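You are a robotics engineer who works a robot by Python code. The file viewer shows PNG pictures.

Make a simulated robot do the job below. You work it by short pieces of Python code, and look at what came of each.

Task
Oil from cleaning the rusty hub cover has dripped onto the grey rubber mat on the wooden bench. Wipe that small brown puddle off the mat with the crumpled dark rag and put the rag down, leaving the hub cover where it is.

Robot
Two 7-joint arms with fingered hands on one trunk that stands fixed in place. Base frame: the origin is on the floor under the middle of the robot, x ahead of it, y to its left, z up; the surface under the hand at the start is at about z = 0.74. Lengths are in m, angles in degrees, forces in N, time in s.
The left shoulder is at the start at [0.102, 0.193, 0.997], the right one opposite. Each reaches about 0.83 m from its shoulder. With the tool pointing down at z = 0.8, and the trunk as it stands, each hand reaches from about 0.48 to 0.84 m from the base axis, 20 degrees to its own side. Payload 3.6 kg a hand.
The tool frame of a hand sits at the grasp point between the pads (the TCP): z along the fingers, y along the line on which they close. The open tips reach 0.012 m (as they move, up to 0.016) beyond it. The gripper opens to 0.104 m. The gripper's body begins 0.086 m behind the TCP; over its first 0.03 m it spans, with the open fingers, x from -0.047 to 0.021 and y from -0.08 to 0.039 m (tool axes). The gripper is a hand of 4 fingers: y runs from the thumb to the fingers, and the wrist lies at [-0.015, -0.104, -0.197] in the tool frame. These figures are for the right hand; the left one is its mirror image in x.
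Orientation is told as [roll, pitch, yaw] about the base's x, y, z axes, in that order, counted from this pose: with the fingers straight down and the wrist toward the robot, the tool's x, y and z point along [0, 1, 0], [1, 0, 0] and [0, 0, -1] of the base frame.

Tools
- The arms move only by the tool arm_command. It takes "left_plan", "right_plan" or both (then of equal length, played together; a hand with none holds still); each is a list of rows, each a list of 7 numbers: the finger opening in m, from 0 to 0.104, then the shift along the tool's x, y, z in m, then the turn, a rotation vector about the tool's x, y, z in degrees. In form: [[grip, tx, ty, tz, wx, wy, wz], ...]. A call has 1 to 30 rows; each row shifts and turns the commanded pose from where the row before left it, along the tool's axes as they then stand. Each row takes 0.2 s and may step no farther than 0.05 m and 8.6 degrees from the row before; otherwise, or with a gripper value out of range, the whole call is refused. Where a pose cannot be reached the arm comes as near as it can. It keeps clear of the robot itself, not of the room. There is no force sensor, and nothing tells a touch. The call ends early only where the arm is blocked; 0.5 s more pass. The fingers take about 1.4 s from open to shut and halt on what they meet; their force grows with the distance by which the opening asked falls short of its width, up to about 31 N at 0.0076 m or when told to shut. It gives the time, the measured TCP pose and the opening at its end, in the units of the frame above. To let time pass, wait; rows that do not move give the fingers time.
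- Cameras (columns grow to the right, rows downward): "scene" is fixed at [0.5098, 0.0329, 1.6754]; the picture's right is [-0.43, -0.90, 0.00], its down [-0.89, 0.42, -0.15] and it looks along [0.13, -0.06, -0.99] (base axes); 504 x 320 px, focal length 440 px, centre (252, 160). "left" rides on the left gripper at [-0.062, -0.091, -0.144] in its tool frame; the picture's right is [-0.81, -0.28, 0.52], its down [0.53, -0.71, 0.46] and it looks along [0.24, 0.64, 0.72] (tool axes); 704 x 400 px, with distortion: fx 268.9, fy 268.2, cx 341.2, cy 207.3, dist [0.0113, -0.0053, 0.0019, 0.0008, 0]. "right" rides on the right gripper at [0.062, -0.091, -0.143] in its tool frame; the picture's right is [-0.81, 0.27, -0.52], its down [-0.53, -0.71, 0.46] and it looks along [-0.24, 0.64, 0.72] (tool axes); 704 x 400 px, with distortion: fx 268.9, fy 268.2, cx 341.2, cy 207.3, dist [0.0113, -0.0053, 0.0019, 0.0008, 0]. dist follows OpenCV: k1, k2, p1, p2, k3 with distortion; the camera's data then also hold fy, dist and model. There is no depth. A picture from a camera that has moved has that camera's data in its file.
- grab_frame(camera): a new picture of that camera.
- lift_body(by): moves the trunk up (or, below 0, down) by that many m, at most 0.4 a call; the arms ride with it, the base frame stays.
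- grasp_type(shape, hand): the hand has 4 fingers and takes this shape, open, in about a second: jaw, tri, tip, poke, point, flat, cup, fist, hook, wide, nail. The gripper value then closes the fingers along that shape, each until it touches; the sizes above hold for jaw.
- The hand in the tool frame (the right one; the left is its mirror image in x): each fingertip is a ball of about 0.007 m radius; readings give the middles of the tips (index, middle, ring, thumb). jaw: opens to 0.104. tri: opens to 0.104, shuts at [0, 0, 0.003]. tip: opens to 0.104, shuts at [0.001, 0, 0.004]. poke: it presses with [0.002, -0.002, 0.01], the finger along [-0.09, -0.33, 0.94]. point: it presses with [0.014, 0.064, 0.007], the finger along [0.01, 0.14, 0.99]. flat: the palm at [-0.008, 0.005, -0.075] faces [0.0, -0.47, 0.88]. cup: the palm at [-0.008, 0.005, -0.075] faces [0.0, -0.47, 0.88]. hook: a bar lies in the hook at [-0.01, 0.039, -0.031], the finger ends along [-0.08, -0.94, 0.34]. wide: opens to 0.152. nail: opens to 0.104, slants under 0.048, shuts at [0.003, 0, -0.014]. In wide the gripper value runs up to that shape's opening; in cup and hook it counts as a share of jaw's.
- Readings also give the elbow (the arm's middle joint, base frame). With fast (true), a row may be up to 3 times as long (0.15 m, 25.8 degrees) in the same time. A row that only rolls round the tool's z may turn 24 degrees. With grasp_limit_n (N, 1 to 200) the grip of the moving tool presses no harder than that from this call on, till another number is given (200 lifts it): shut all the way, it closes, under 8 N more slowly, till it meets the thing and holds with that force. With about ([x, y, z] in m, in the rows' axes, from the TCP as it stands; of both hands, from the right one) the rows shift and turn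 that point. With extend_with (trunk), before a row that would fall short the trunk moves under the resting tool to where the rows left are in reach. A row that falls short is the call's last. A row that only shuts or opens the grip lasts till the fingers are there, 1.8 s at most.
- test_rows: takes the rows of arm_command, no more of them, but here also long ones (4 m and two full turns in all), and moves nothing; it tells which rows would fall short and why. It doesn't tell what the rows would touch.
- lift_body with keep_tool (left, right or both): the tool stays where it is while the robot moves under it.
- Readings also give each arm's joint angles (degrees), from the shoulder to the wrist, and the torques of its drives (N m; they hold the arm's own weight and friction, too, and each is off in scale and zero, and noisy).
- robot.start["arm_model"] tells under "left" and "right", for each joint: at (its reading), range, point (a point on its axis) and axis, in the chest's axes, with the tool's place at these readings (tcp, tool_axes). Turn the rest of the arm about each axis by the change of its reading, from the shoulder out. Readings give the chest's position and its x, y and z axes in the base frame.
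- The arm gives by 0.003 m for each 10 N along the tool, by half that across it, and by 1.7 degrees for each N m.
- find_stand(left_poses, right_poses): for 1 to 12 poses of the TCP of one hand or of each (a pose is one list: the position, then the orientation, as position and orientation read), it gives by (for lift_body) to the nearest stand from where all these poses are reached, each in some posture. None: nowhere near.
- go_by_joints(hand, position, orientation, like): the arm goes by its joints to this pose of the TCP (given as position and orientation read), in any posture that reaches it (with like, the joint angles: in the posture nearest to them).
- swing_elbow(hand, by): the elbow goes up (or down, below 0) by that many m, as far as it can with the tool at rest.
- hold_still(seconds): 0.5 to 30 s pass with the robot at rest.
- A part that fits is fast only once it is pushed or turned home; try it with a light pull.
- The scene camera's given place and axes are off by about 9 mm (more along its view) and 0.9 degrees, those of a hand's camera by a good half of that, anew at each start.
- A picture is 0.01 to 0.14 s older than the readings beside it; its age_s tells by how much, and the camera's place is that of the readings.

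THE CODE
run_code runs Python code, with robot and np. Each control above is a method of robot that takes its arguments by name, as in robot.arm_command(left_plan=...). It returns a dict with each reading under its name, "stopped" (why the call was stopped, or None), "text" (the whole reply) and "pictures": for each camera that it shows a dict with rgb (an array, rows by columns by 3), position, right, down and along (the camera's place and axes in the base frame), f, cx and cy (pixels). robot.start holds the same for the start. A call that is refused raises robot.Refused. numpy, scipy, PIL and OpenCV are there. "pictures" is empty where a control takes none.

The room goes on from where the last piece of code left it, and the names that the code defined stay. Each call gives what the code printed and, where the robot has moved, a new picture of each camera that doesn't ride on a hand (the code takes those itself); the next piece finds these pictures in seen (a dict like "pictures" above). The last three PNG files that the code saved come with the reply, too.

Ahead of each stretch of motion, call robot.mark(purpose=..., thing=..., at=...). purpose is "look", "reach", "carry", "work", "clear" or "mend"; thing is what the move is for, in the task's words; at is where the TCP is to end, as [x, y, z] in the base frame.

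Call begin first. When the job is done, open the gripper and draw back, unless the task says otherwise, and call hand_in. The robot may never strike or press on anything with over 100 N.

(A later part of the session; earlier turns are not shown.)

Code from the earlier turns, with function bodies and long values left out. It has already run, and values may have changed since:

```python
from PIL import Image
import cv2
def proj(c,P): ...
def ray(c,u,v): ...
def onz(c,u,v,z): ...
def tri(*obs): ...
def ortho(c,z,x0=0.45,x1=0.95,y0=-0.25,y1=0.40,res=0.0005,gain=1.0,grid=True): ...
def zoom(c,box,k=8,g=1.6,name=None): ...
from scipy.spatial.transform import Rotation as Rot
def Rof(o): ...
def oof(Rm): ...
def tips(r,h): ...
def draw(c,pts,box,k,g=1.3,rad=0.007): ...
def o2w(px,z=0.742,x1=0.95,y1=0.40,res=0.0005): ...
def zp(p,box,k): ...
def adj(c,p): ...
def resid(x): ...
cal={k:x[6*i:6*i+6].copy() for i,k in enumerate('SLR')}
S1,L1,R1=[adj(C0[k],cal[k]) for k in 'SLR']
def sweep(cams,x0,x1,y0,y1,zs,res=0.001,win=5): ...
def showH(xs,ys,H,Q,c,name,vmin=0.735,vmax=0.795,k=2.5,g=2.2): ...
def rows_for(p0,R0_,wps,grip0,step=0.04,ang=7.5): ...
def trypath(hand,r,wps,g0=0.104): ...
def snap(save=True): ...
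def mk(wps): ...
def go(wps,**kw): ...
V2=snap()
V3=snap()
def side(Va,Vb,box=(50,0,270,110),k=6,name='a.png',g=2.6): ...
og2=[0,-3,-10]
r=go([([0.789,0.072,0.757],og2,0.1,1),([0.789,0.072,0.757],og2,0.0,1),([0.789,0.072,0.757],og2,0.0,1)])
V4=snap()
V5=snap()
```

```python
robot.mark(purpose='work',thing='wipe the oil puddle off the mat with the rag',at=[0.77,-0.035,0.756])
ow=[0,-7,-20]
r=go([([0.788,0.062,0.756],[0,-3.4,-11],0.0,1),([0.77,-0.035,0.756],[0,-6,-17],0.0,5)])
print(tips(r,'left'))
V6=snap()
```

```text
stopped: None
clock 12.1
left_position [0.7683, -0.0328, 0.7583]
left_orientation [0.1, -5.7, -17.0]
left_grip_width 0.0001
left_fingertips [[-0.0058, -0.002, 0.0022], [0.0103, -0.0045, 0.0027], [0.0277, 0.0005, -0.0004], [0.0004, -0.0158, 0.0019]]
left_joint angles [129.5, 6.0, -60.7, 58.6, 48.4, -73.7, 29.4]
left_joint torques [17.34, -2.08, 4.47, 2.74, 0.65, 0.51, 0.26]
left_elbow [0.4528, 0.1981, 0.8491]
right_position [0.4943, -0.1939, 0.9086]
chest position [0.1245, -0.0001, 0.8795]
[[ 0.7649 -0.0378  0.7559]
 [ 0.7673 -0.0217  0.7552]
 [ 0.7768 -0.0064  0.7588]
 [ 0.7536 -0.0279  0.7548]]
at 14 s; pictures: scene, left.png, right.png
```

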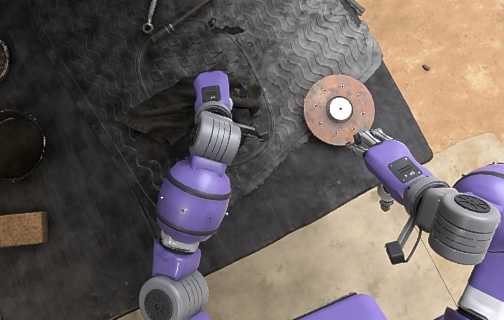

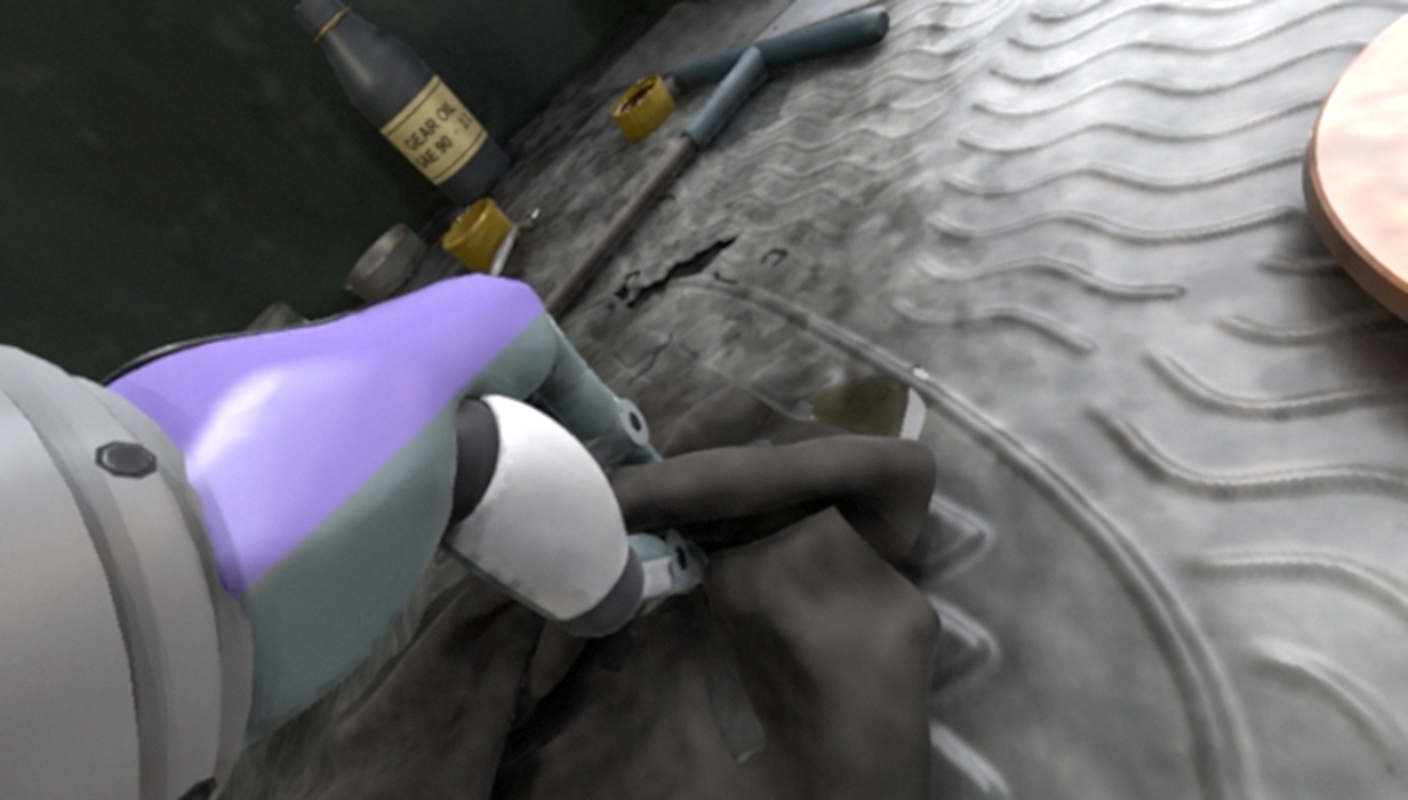

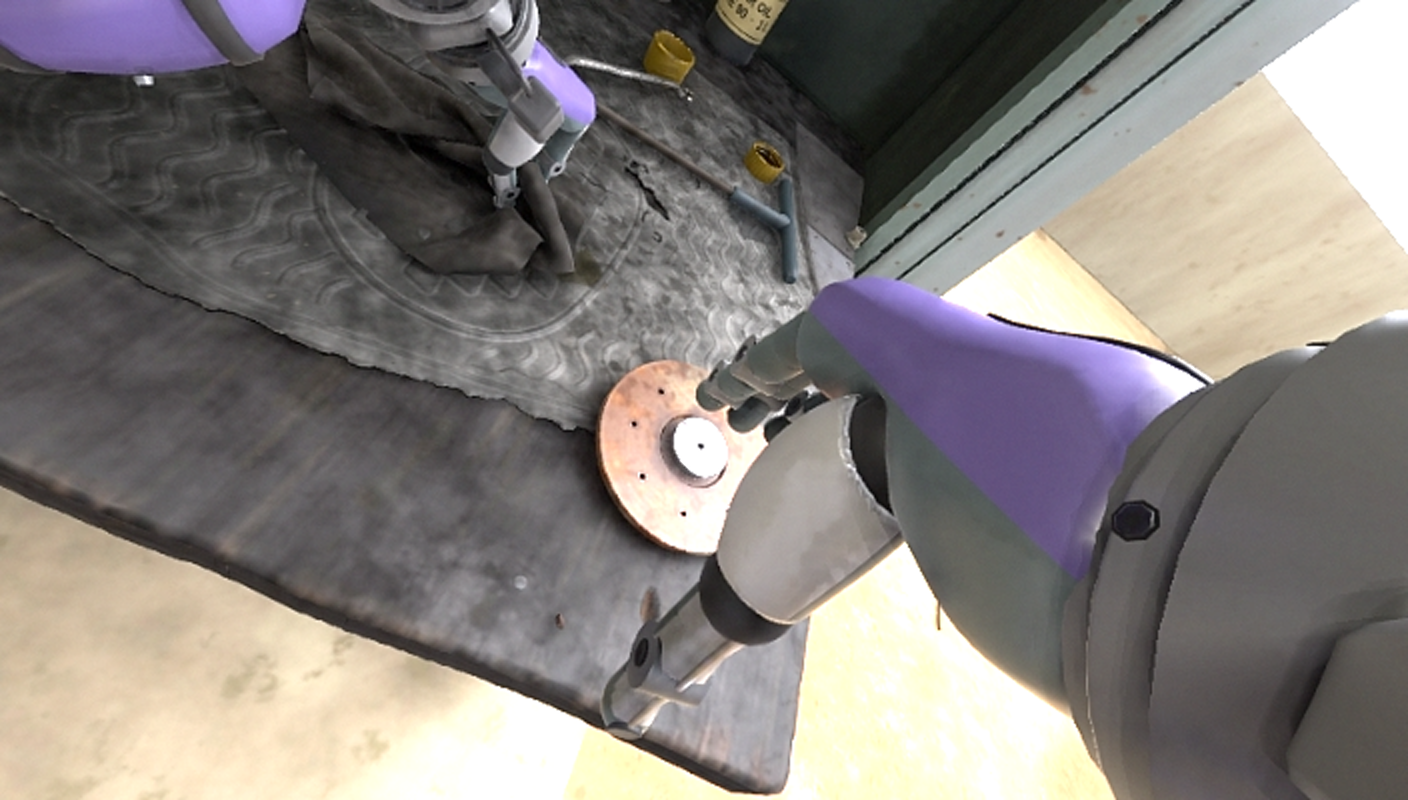

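```python
edge=[onz(V6['R'],u/2,v/2,z) for u,v,z in ((575,270,.748),(522,272,.745),(440,272,.743),(400,248,.742),(590,228,.742))]
print(np.array(edge))
hub=np.array([onz(S1,u/3,v/3,0.757) for u,v in ((911,330),(1125,330),(1018,222),(1018,437))]); hc=hub.mean(0); hr=np.linalg.norm(hub-hc,axis=1).mean(); print(hc,hr)
from scipy.interpolate import CubicSpline
K=np.array([[0.77,-0.035],[0.766,-0.08],[0.768,-0.122],[0.782,-0.132],[0.798,-0.108],[0.803,-0.07],[0.79,-0.03],[0.765,-0.012],[0.74,-0.025],[0.727,-0.06],[0.735,-0.095],[0.752,-0.122],[0.768,-0.128],[0.775,-0.10],[0.768,-0.05],[0.768,0.0],[0.78,0.045]])
s=np.r_[0,np.cumsum(np.linalg.norm(np.diff(K,axis=0),axis=1)**.7)]
cs=CubicSpline(s,K); tt=np.linspace(0,s[-1],2000); Pp=cs(tt); al=np.r_[0,np.cumsum(np.linalg.norm(np.diff(Pp,axis=0),axis=1))]; print('len',al[-1])
N=30; path=cs(np.linspace(0,s[-1],N+1))[1:]
def yawof(y): return float(np.interp(y,[-0.12,-0.035,0.072],[-22,-17,-10]))
def pitof(y): return float(np.interp(y,[-0.12,-0.035,0.072],[-9,-6,-3]))
wps=[([p[0],p[1],0.7555],[0,pitof(p[1]),yawof(p[1])],0.0,1) for p in path]
p6=np.array(r['left_position'])
for w in wps:
    Rz=Rot.from_euler('z',w[1][2]+17,degrees=True).as_matrix()
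    e=(np.array(edge)-p6)@Rz.T+np.array(w[0]); print(np.round(w[0],3),round(float((np.linalg.norm((e-hc)[:,:2],axis=1)-hr).min()),3),end=' | ')
print(); print(robot.test_rows(left_plan=mk(wps))['text'])
```

```text
[[ 0.7401 -0.1     0.748 ]
 [ 0.7077 -0.0698  0.745 ]
 [ 0.6653 -0.0289  0.743 ]
 [ 0.665   0.0001  0.742 ]
 [ 0.8034 -0.0882  0.742 ]]
[ 0.641  -0.2442  0.757 ] 0.07575755685746022
len 0.5802841358219298
[ 0.77  -0.054  0.756] 0.084 | [ 0.767 -0.075  0.756] 0.065 | [ 0.764 -0.097  0.756] 0.047 | [ 0.765 -0.116  0.756] 0.035 | [ 0.775 -0.13   0.756] 0.033 | [ 0.788 -0.128  0.756] 0.043 | [ 0.797 -0.11   0.756] 0.062 | [ 0.802 -0.091  0.756] 0.079 | [ 0.803 -0.072  0.756] 0.093 | [ 0.8   -0.053  0.756] 0.104 | [ 0.793 -0.034  0.756] 0.113 | [ 0.78  -0.019  0.756] 0.118 | [ 0.764 -0.012  0.756] 0.115 | [ 0.748 -0.018  0.756] 0.102 | [ 0.735 -0.032  0.756] 0.083 | [ 0.728 -0.05   0.756] 0.064 | [ 0.728 -0.07   0.756] 0.046 | [ 0.732 -0.088  0.756] 0.033 | [ 0.74  -0.105  0.756] 0.023 | [ 0.75  -0.12   0.756] 0.02 | [ 0.764 -0.128  0.756] 0.027 | [ 0.774 -0.119  0.756] 0.04 | [ 0.775 -0.098  0.756] 0.054 | [ 0.772 -0.077  0.756] 0.067 | [ 0.769 -0.057  0.756] 0.08 | [ 0.767 -0.036  0.756] 0.096 | [ 0.767 -0.015  0.756] 0.114 | [0.769 0.006 0.756] 0.133 | [0.773 0.026 0.756] 0.153 | [0.78  0.045 0.756] 0.173 | 
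every row is in reach
left fingertips at the last pose, as now bent (base frame): [[0.776, 0.041, 0.752], [0.778, 0.058, 0.751], [0.785, 0.073, 0.754], [0.764, 0.049, 0.751]]
at 15 s; pictures: scene
```

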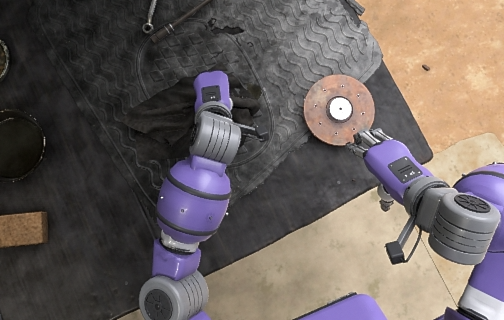

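```python
robot.mark(purpose='work',thing='wipe the oil puddle off the mat with the rag',at=[0.78,0.045,0.756])
r=go(wps)
print(tips(r,'left'))
V7=snap()
```

```text
stopped: None
clock 21.9
left_position [0.7785, 0.0439, 0.755]
left_orientation [-0.2, -3.6, -11.9]
left_grip_width 0.0001
left_fingertips [[-0.0066, 0.0003, 0.003], [0.0113, -0.0033, 0.003], [0.0277, 0.0005, -0.0004], [-0.0014, -0.012, 0.0017]]
left_joint angles [138.2, 17.2, -78.9, 61.2, 65.1, -67.4, 34.2]
left_joint torques [17.96, 2.06, 5.03, -0.7, -0.63, -0.04, -0.04]
left_elbow [0.4421, 0.2581, 0.8876]
right_position [0.494, -0.1945, 0.9086]
chest position [0.1236, 0.0003, 0.8783]
[[0.7776 0.0373 0.752 ]
 [0.7778 0.0556 0.7518]
 [0.7847 0.0709 0.7553]
 [0.7666 0.045  0.7526]]
at 22 s; pictures: scene, left.png, right.png
```

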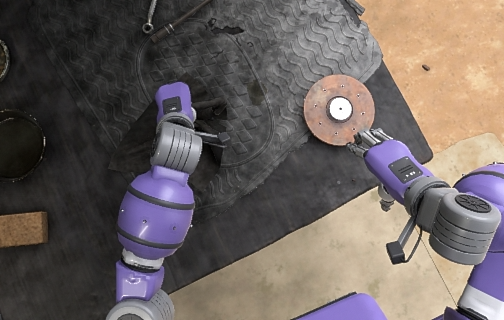

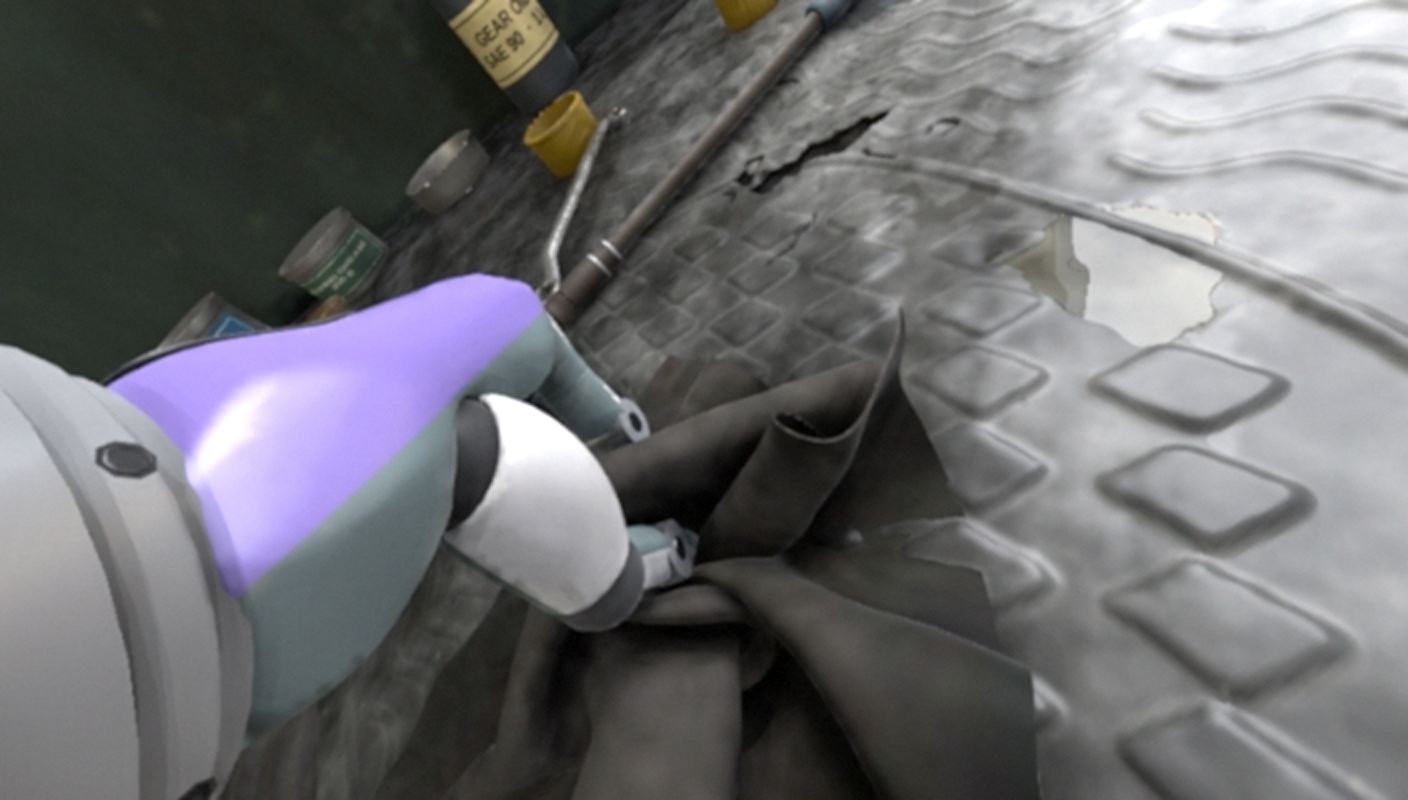

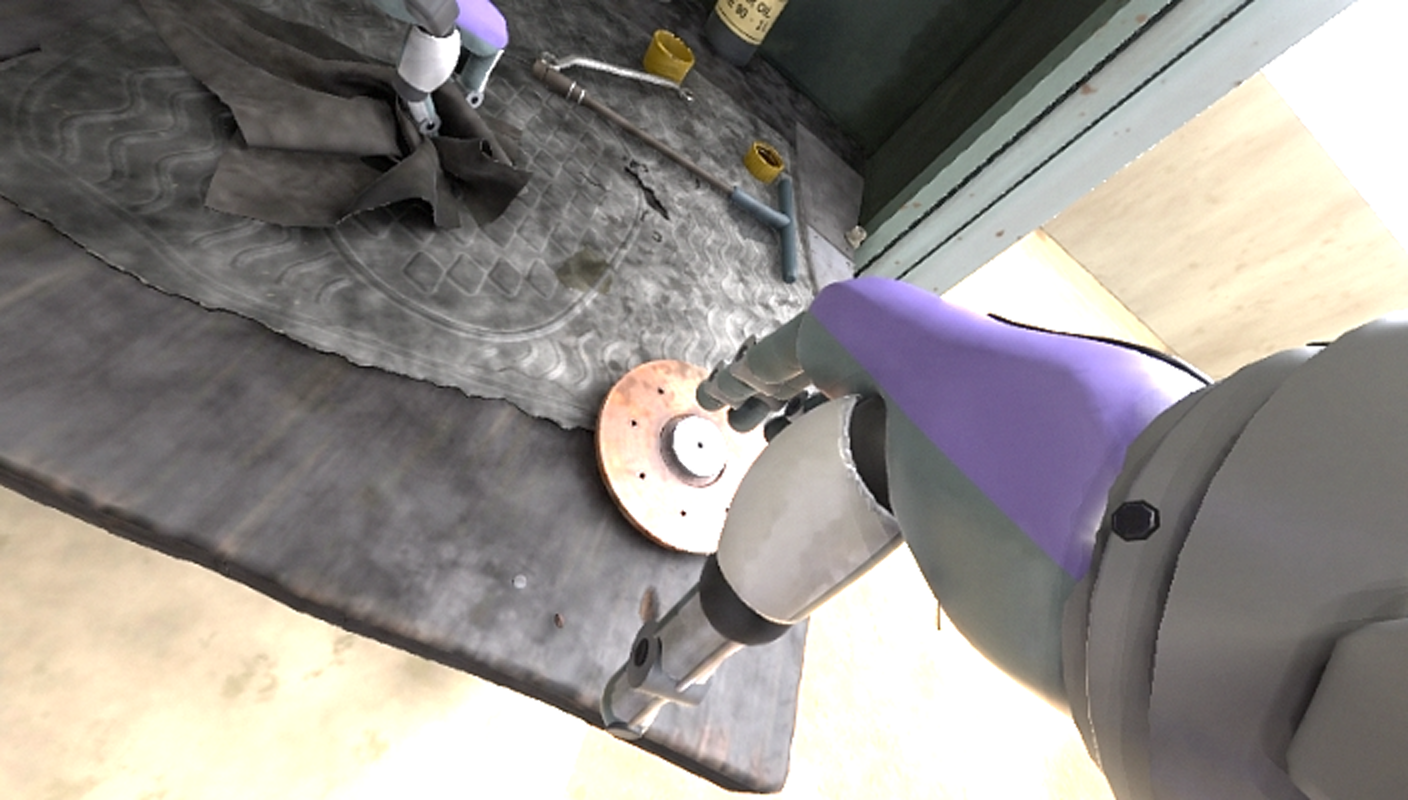

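```python
def maps(V,name,x0=0.66,x1=0.86,y0=-0.20,y1=0.04,res=0.0004):
    return np.hstack([ortho(V[k],0.741,x0=x0,x1=x1,y0=y0,y1=y1,res=res,gain=g) for k,g in (('L',1.1),('R',1.7),('S',1.7))])
Image.fromarray(np.vstack([maps(V2,''),maps(V7,'')])).save('a.png')
zoom(V7['L'],(440,60,704,260),k=5,g=1.1,name='b.png');
zoom(V7['S'],(80,40,300,230),k=5,g=2.5,name='c.png');
```

```text
at 22 s; pictures: a.png, b.png, c.png
```

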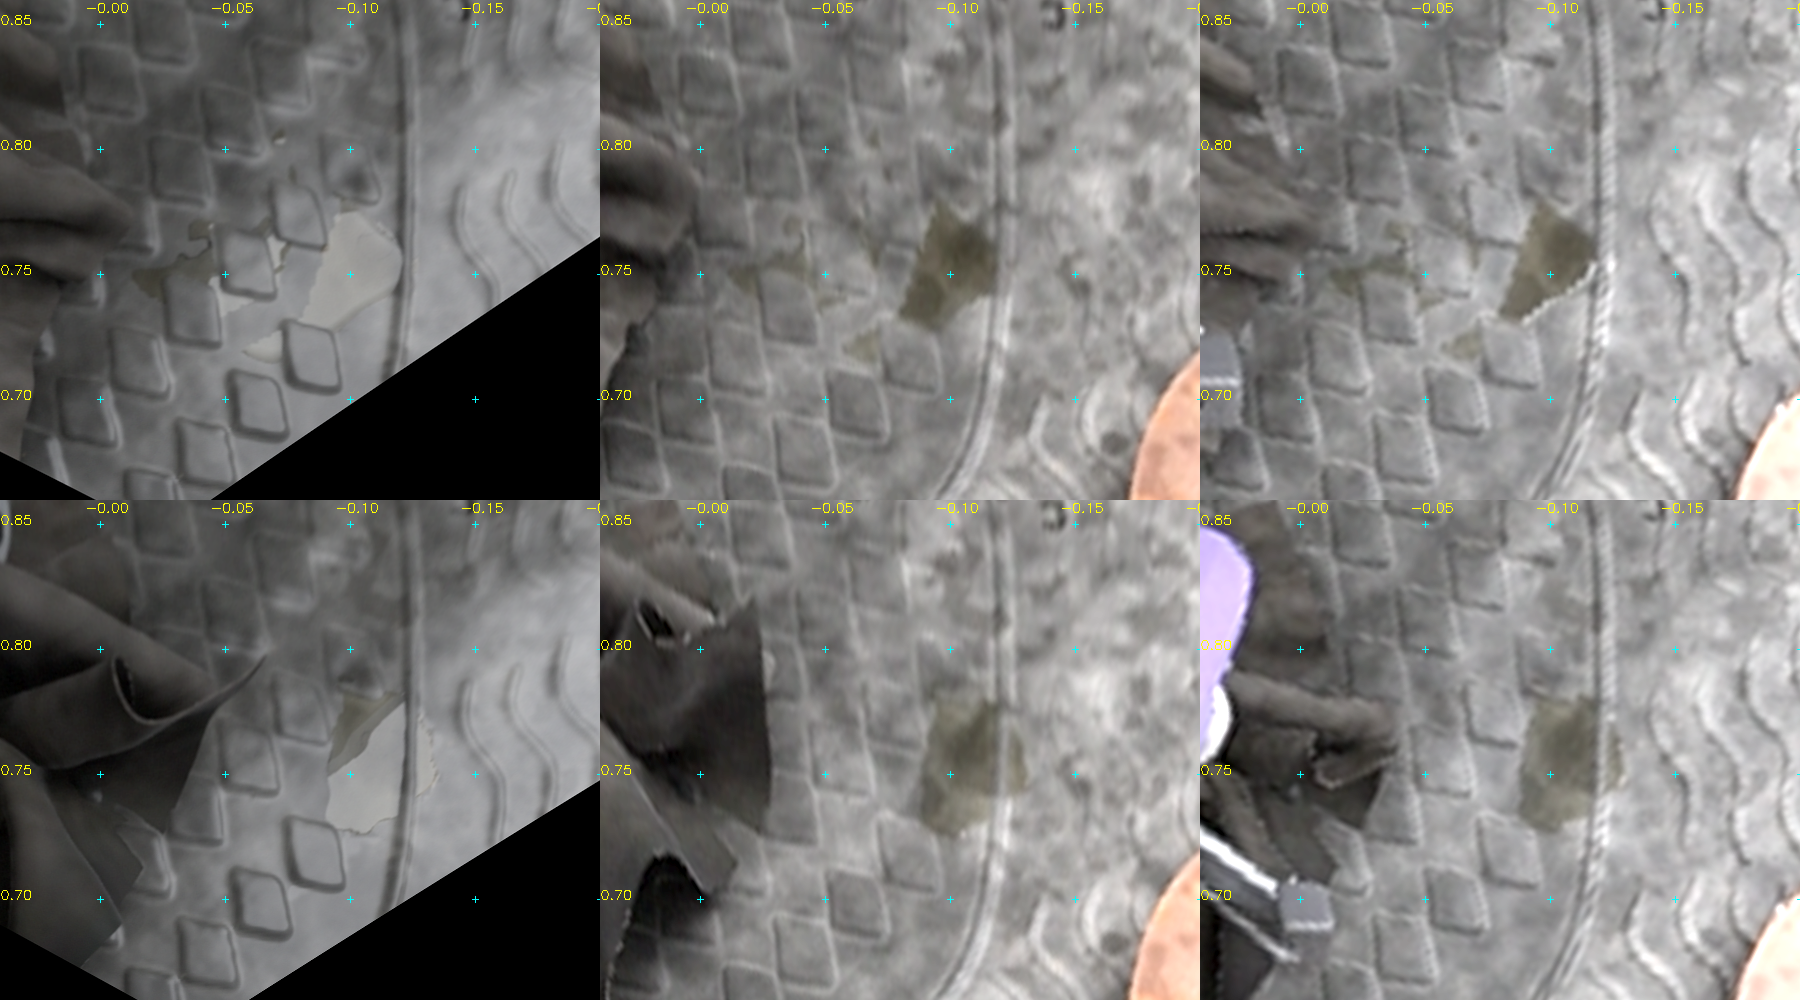

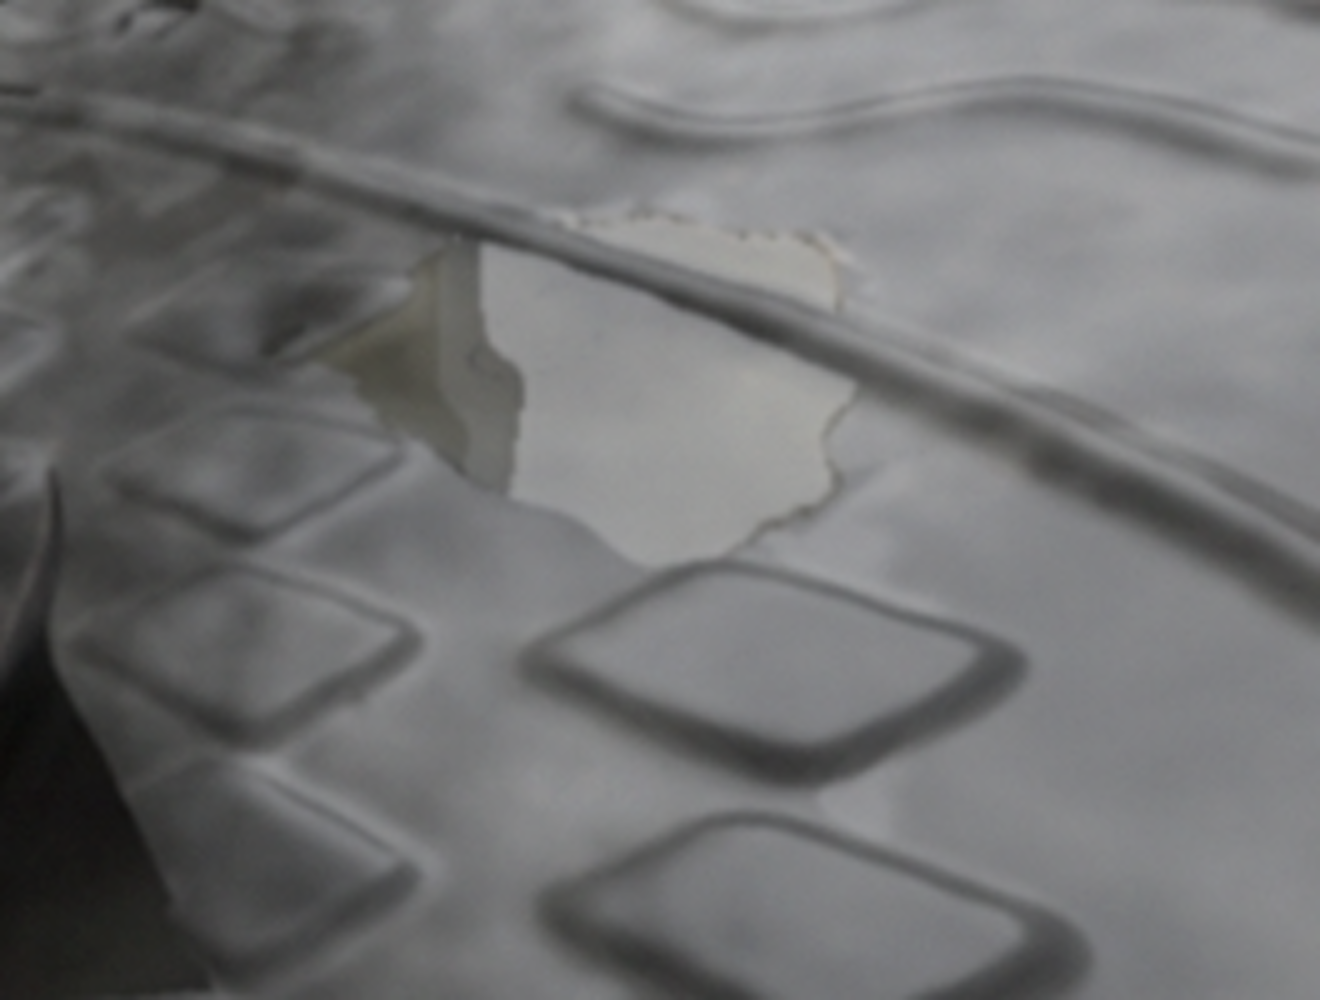

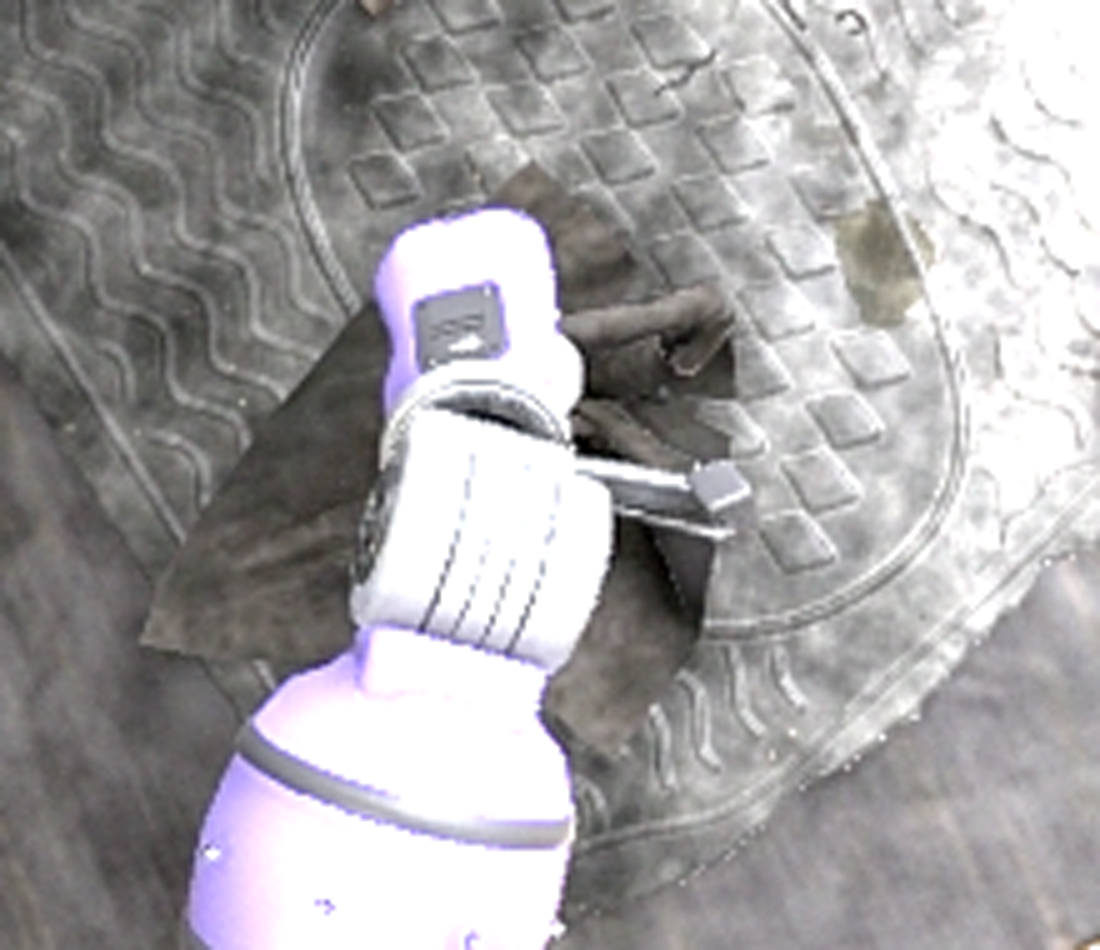

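```python
def avg(n,k,N=6):
    cs=[robot.grab_frame(camera=n)['pictures'][n] for _ in range(N)]
    c=adj(cs[0],cal[k]); c['rgb']=np.mean([q['rgb'] for q in cs],0).astype(np.float32); return c
def tint(c,x0=0.66,x1=0.86,y0=-0.20,y1=0.04,res=0.0004,sig=3):
    xs=np.arange(x1,x0,-res);ys=np.arange(y1,y0,-res); X,Y=np.meshgrid(xs,ys,indexing='ij')
    uv=proj(c,np.stack([X,Y,np.full_like(X,0.741)],-1)).astype(np.float32)
    im=cv2.GaussianBlur(cv2.remap(c['rgb'].astype(np.float32),uv[...,0],uv[...,1],cv2.INTER_LINEAR),(0,0),sig)+1
    t=np.log(im[...,:2].mean(-1)/im[...,2]); return t-np.median(t)
def tim(t,vm=0.35): return cv2.applyColorMap(np.clip((t+0.03)/vm*255,0,255).astype(np.uint8),cv2.COLORMAP_TURBO)[...,::-1]
T=[tint(V2['R']),tint(V7['R']),tint(S1),tint(V7['S'])]
Image.fromarray(np.vstack([np.hstack([tim(T[0]),tim(T[1])]),np.hstack([tim(T[2]),tim(T[3])])])).save('a.png')
for t in T: print(t[235:265,340:370].mean(), t[270:300,330:350].mean())
```

```text
0.25679168 0.22030757
0.15358548 0.10976621
0.2284338 0.17790842
0.13786861 0.09387107
at 22 s; pictures: a.png
```

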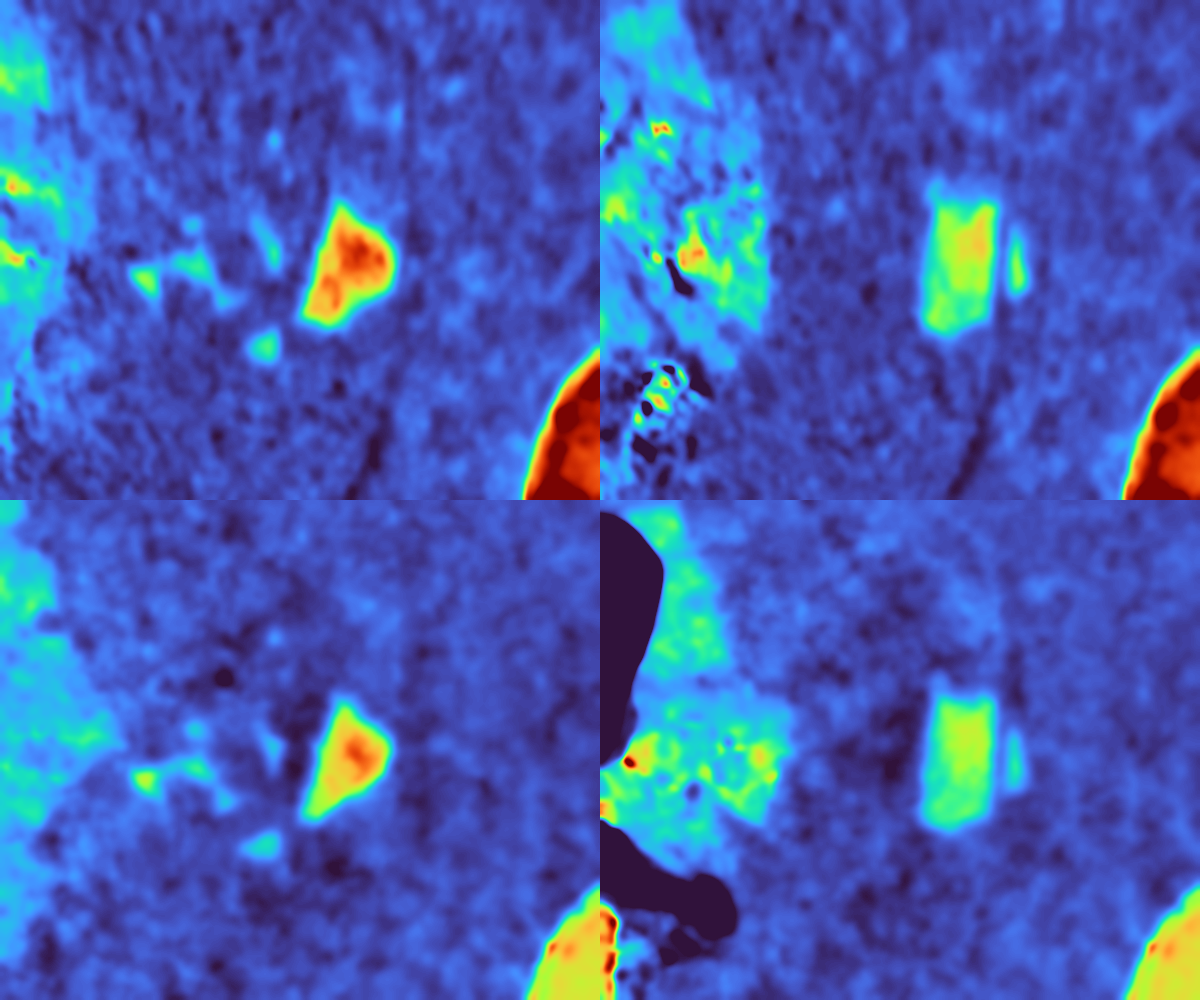

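```python
edge=np.array([onz(V7['R'],u/2,v/2,z) for u,v,z in ((530,175,.76),(482,224,.742),(455,227,.742),(436,226,.748),(335,226,.745),(280,224,.742),(205,205,.742),(150,10,.74))])
p7=np.array(r['left_position']); print(edge); print(edge-p7)
Image.fromarray(ortho(V7['S'],0.745,x0=0.55,x1=0.95,y0=-0.33,y1=0.30,res=0.0005,gain=2)).save('a.png')
def yawof(y): return float(np.interp(y,[-0.14,-0.035,0.045],[-28,-19,-12]))
def pitof(y): return float(np.interp(y,[-0.14,-0.035,0.045],[-10,-6,-3.6]))
def spl(K,N):
    K=np.array(K); s=np.r_[0,np.cumsum(np.linalg.norm(np.diff(K,axis=0),axis=1)**.7)]
    cs=CubicSpline(s,K); P=cs(np.linspace(0,s[-1],N+1)); print('len',np.linalg.norm(np.diff(P,axis=0),axis=1).sum()); return P[1:]
def clear(wps,edge,p0,yaw0):
    m=[]
    for w in wps:
        Rz=Rot.from_euler('z',w[1][2]-yaw0,degrees=True).as_matrix()
        e=(edge-p0)@Rz.T+np.array(w[0]); m.append(round(float((np.linalg.norm((e-hc)[:,:2],axis=1)-hr).min()),3))
    return m
K=[[0.78,0.045],[0.768,0.0],[0.752,-0.05],[0.745,-0.095],[0.755,-0.13],[0.775,-0.143],[0.79,-0.125],[0.782,-0.095],[0.76,-0.085],[0.745,-0.105],[0.755,-0.132],[0.775,-0.138],[0.782,-0.115],[0.765,-0.10],[0.755,-0.12]]
path=spl(K,30)
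wps=[([p[0],p[1],0.754],[0,pitof(p[1]),yawof(p[1])],0.0,1) for p in path]
print(clear(wps,edge,p7,-12)); print(robot.test_rows(left_plan=mk(wps))['text'])
```

```text
[[ 0.7909 -0.0286  0.76  ]
 [ 0.7297 -0.0249  0.742 ]
 [ 0.7107 -0.0136  0.742 ]
 [ 0.6951 -0.0069  0.748 ]
 [ 0.6484  0.0337  0.745 ]
 [ 0.6292  0.0545  0.742 ]
 [ 0.6126  0.0856  0.742 ]
 [ 0.7235  0.2138  0.74  ]]
[[ 0.0124 -0.0725  0.005 ]
 [-0.0488 -0.0688 -0.013 ]
 [-0.0678 -0.0575 -0.013 ]
 [-0.0834 -0.0508 -0.007 ]
 [-0.1301 -0.0102 -0.01  ]
 [-0.1493  0.0106 -0.013 ]
 [-0.1659  0.0417 -0.013 ]
 [-0.055   0.1699 -0.015 ]]
len 0.43793368334151556
[0.148, 0.132, 0.116, 0.1, 0.084, 0.069, 0.053, 0.039, 0.025, 0.013, 0.004, 0.001, 0.006, 0.017, 0.03, 0.04, 0.045, 0.046, 0.041, 0.03, 0.016, 0.005, 0.001, 0.004, 0.015, 0.027, 0.034, 0.033, 0.025, 0.01]
every row is in reach
left fingertips at the last pose, as now bent (base frame): [[0.751, -0.125, 0.749], [0.757, -0.107, 0.749], [0.766, -0.094, 0.752], [0.743, -0.114, 0.749]]
at 22 s; pictures: scene, a.png
```

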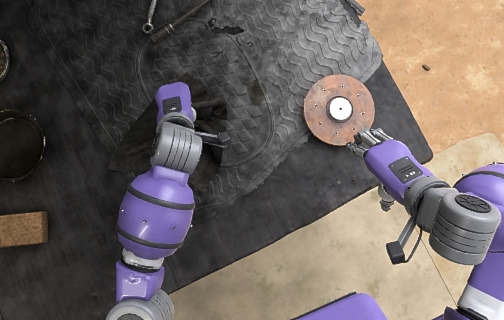

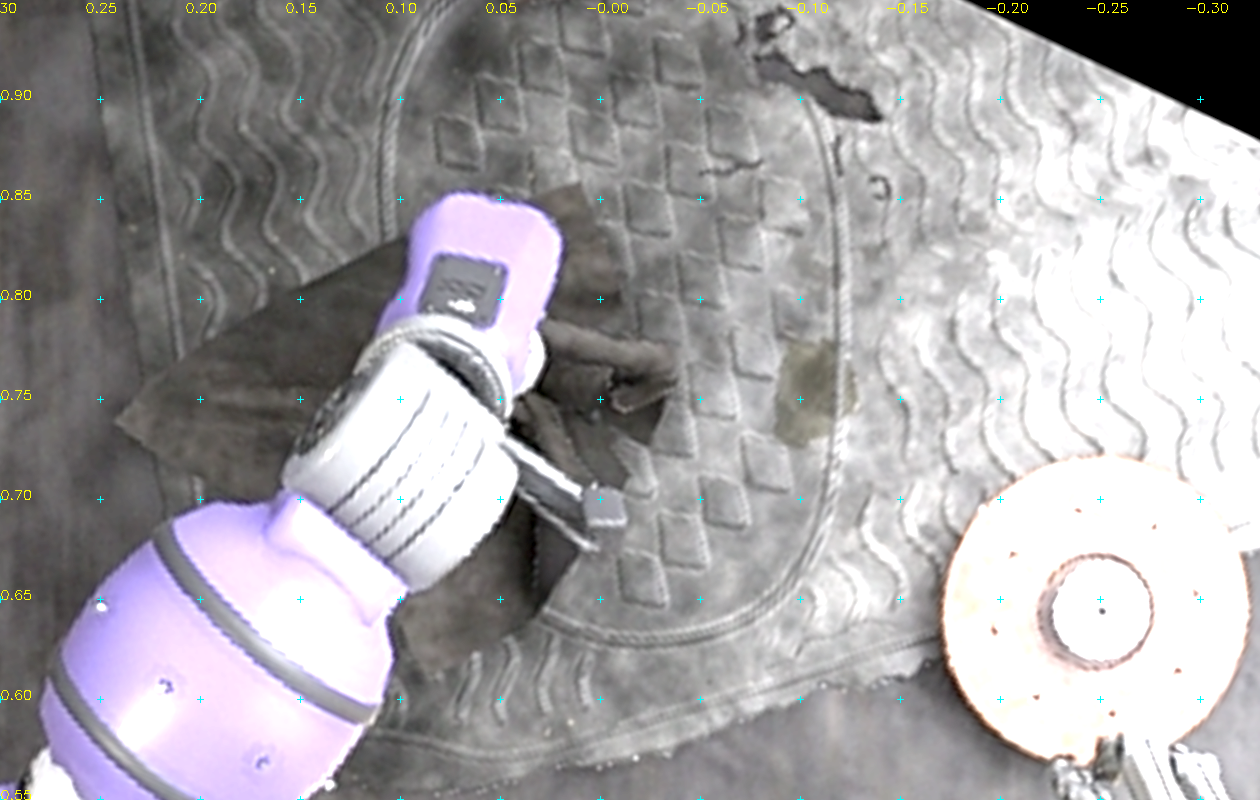

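```python
K=[[0.78,0.045],[0.768,0.0],[0.752,-0.05],[0.748,-0.09],[0.762,-0.125],[0.783,-0.14],[0.80,-0.122],[0.79,-0.093],[0.766,-0.082],[0.75,-0.10],[0.762,-0.128],[0.783,-0.138],[0.795,-0.115],[0.775,-0.098],[0.762,-0.118]]
path=spl(K,30)
wps=[([p[0],p[1],0.754],[0,pitof(p[1]),yawof(p[1])],0.0,1) for p in path]
print(min(clear(wps,edge,p7,-12))); t=robot.test_rows(left_plan=mk(wps))['text']; print(t)
if t.startswith('every'):
    robot.mark(purpose='work',thing='wipe the oil puddle off the mat with the rag',at=wps[-1][0])
    r=go(wps); print(tips(r,'left')); V8=snap()
```

```text
len 0.4502141500904211
0.008
every row is in reach
left fingertips at the last pose, as now bent (base frame): [[0.759, -0.123, 0.75], [0.764, -0.106, 0.749], [0.773, -0.092, 0.753], [0.75, -0.112, 0.75]]
stopped: None
clock 28.2
left_position [0.7636, -0.1134, 0.7572]
left_orientation [0.2, -9.2, -25.9]
left_grip_width 0.0001
left_fingertips [[-0.0065, 0.0008, 0.0034], [0.0113, -0.0033, 0.003], [0.0277, 0.0005, -0.0004], [-0.0007, -0.0109, 0.0014]]
left_joint angles [138.5, -0.4, -82.0, 50.9, 66.1, -57.5, 30.3]
left_joint torques [13.93, -3.55, 3.85, 2.2, 1.33, 0.51, 0.39]
left_elbow [0.4493, 0.1611, 0.8902]
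right_position [0.4948, -0.1939, 0.9065]
chest position [0.1228, -0.0006, 0.8823]
[[ 0.762  -0.1198  0.7539]
 [ 0.766  -0.102   0.7537]
 [ 0.7761 -0.0887  0.7578]
 [ 0.7538 -0.1094  0.7541]]
at 28 s; pictures: scene, left.png, right.png
```

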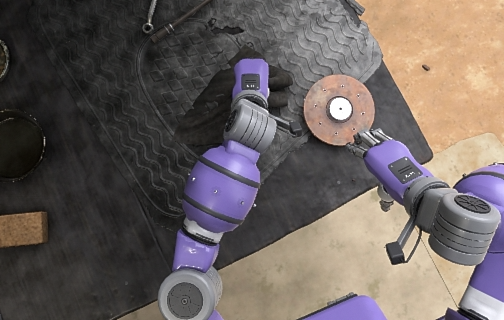

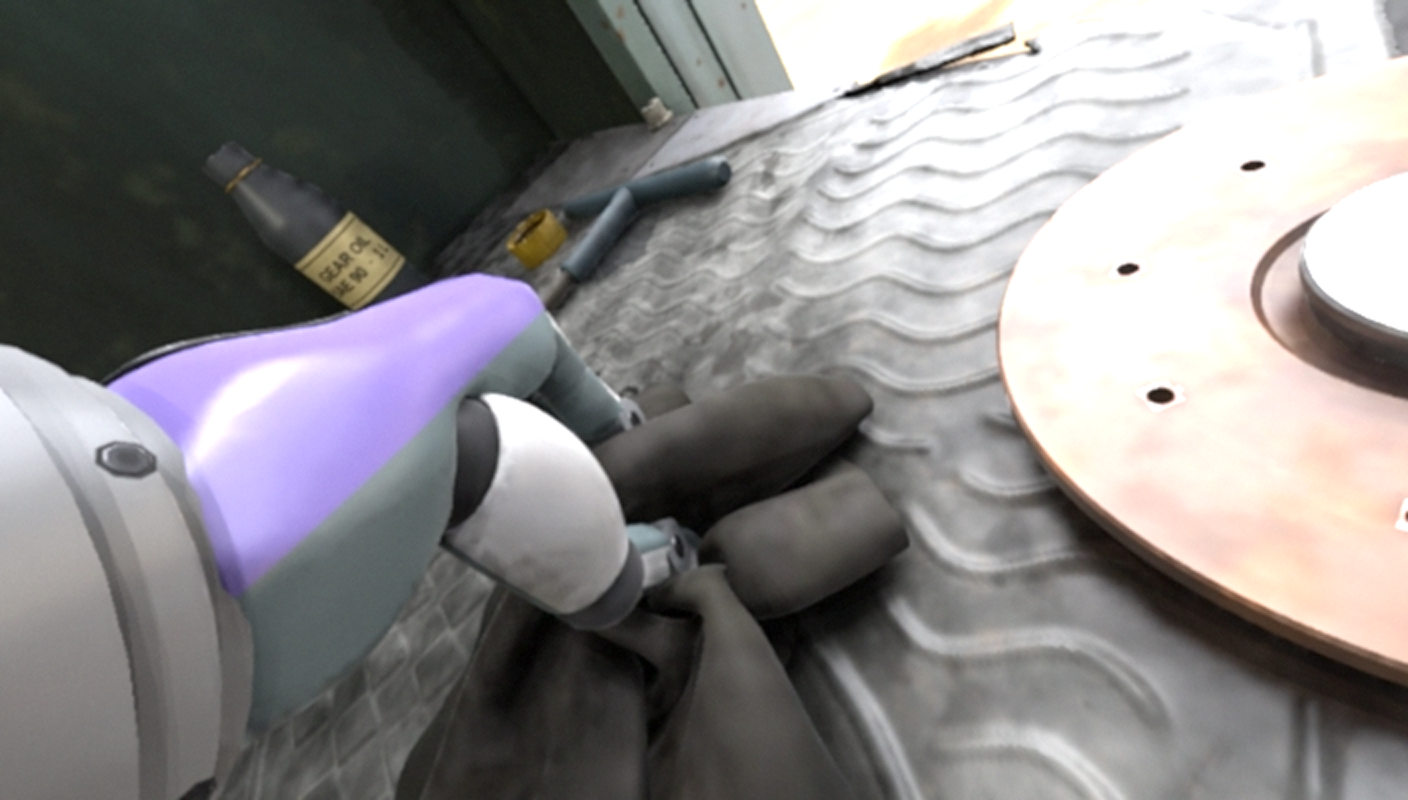

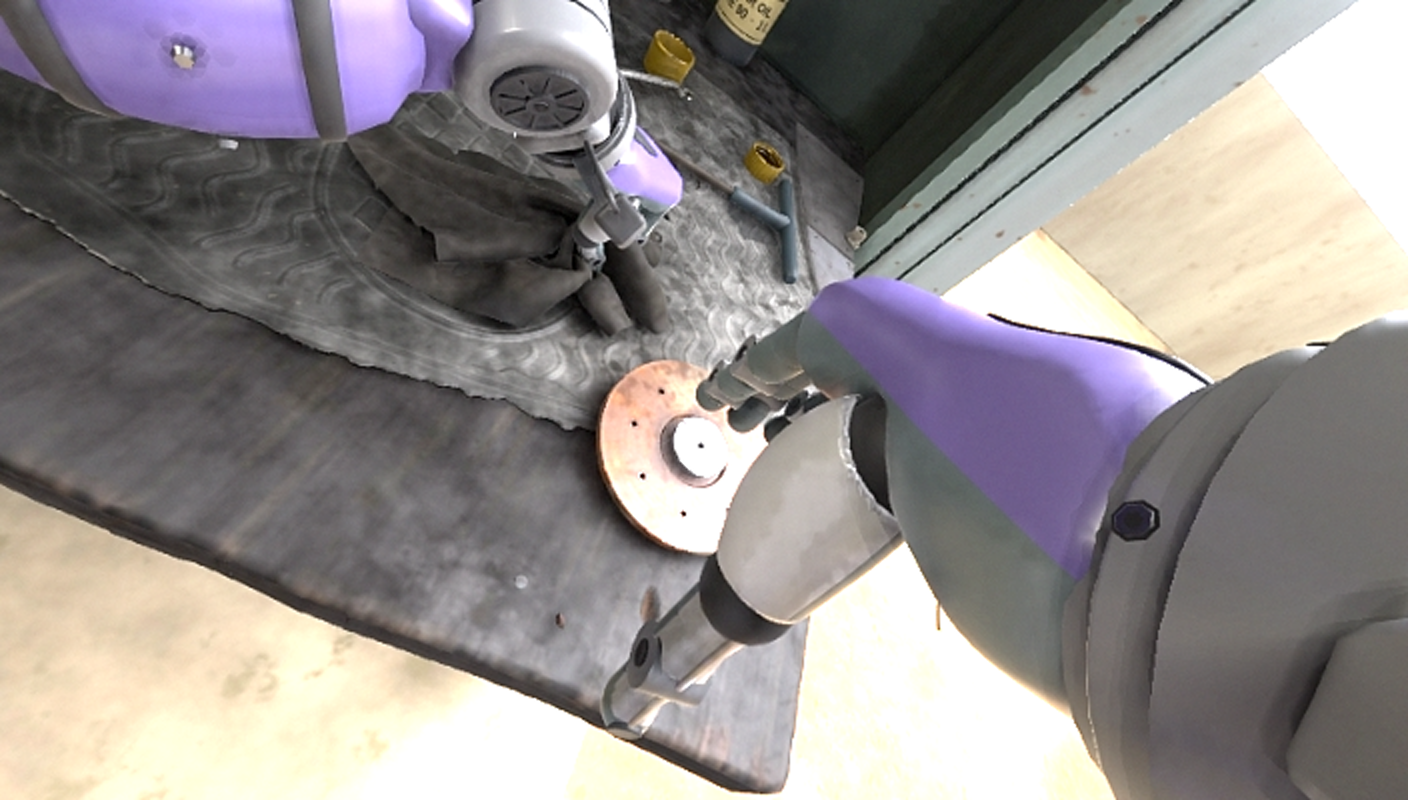

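```python
K=[[0.762,-0.118],[0.772,-0.137],[0.795,-0.125],[0.80,-0.095],[0.775,-0.07],[0.742,-0.07],[0.735,-0.095],[0.76,-0.108],[0.793,-0.085],[0.798,-0.05],[0.77,-0.028],[0.738,-0.035],[0.738,-0.062],[0.766,-0.062],[0.775,-0.02],[0.775,0.02],[0.78,0.055]]
path=spl(K,30)
wps=[([p[0],p[1],0.7542],[0,pitof(p[1]),yawof(p[1])],0.0,1) for p in path]
t=robot.test_rows(left_plan=mk(wps))['text']; print(t)
if t.startswith('every'):
    robot.mark(purpose='work',thing='wipe the oil puddle off the mat with the rag',at=wps[-1][0])
    r=go(wps); print(tips(r,'left')); V9=snap()
    Image.fromarray(np.vstack([maps(V9,''),np.hstack([tim(tint(V9[k])) for k in 'LRS'])])).save('a.png')
    for k in 'RS':
        t=tint(V9[k]); print(t[235:265,340:370].mean(), t[270:300,330:350].mean())
```

```text
len 0.5321868937699799
every row is in reach
left fingertips at the last pose, as now bent (base frame): [[0.779, 0.049, 0.75], [0.779, 0.068, 0.75], [0.785, 0.083, 0.753], [0.769, 0.058, 0.752]]
stopped: None
clock 34.7
left_position [0.7782, 0.0524, 0.7559]
left_orientation [-0.1, -3.8, -12.1]
left_grip_width 0.0001
left_fingertips [[-0.0072, 0.0002, 0.0041], [0.0113, -0.0033, 0.003], [0.0277, 0.0005, -0.0004], [-0.0007, -0.0109, 0.0014]]
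left_joint angles [139.8, 18.8, -82.7, 61.8, 68.1, -65.2, 34.2]
left_joint torques [15.78, 2.46, 3.74, -1.47, -1.01, -0.58, -0.03]
left_elbow [0.4412, 0.266, 0.8963]
right_position [0.4947, -0.1949, 0.9069]
chest position [0.1241, 0.0002, 0.8804]
[[0.7771 0.0453 0.7518]
 [0.7775 0.0641 0.7527]
 [0.7845 0.0794 0.7563]
 [0.7675 0.054  0.7538]]
0.010026758 0.0076738484
-0.00930941 -0.009546168
at 35 s; pictures: scene, left.png, right.png, a.png
```

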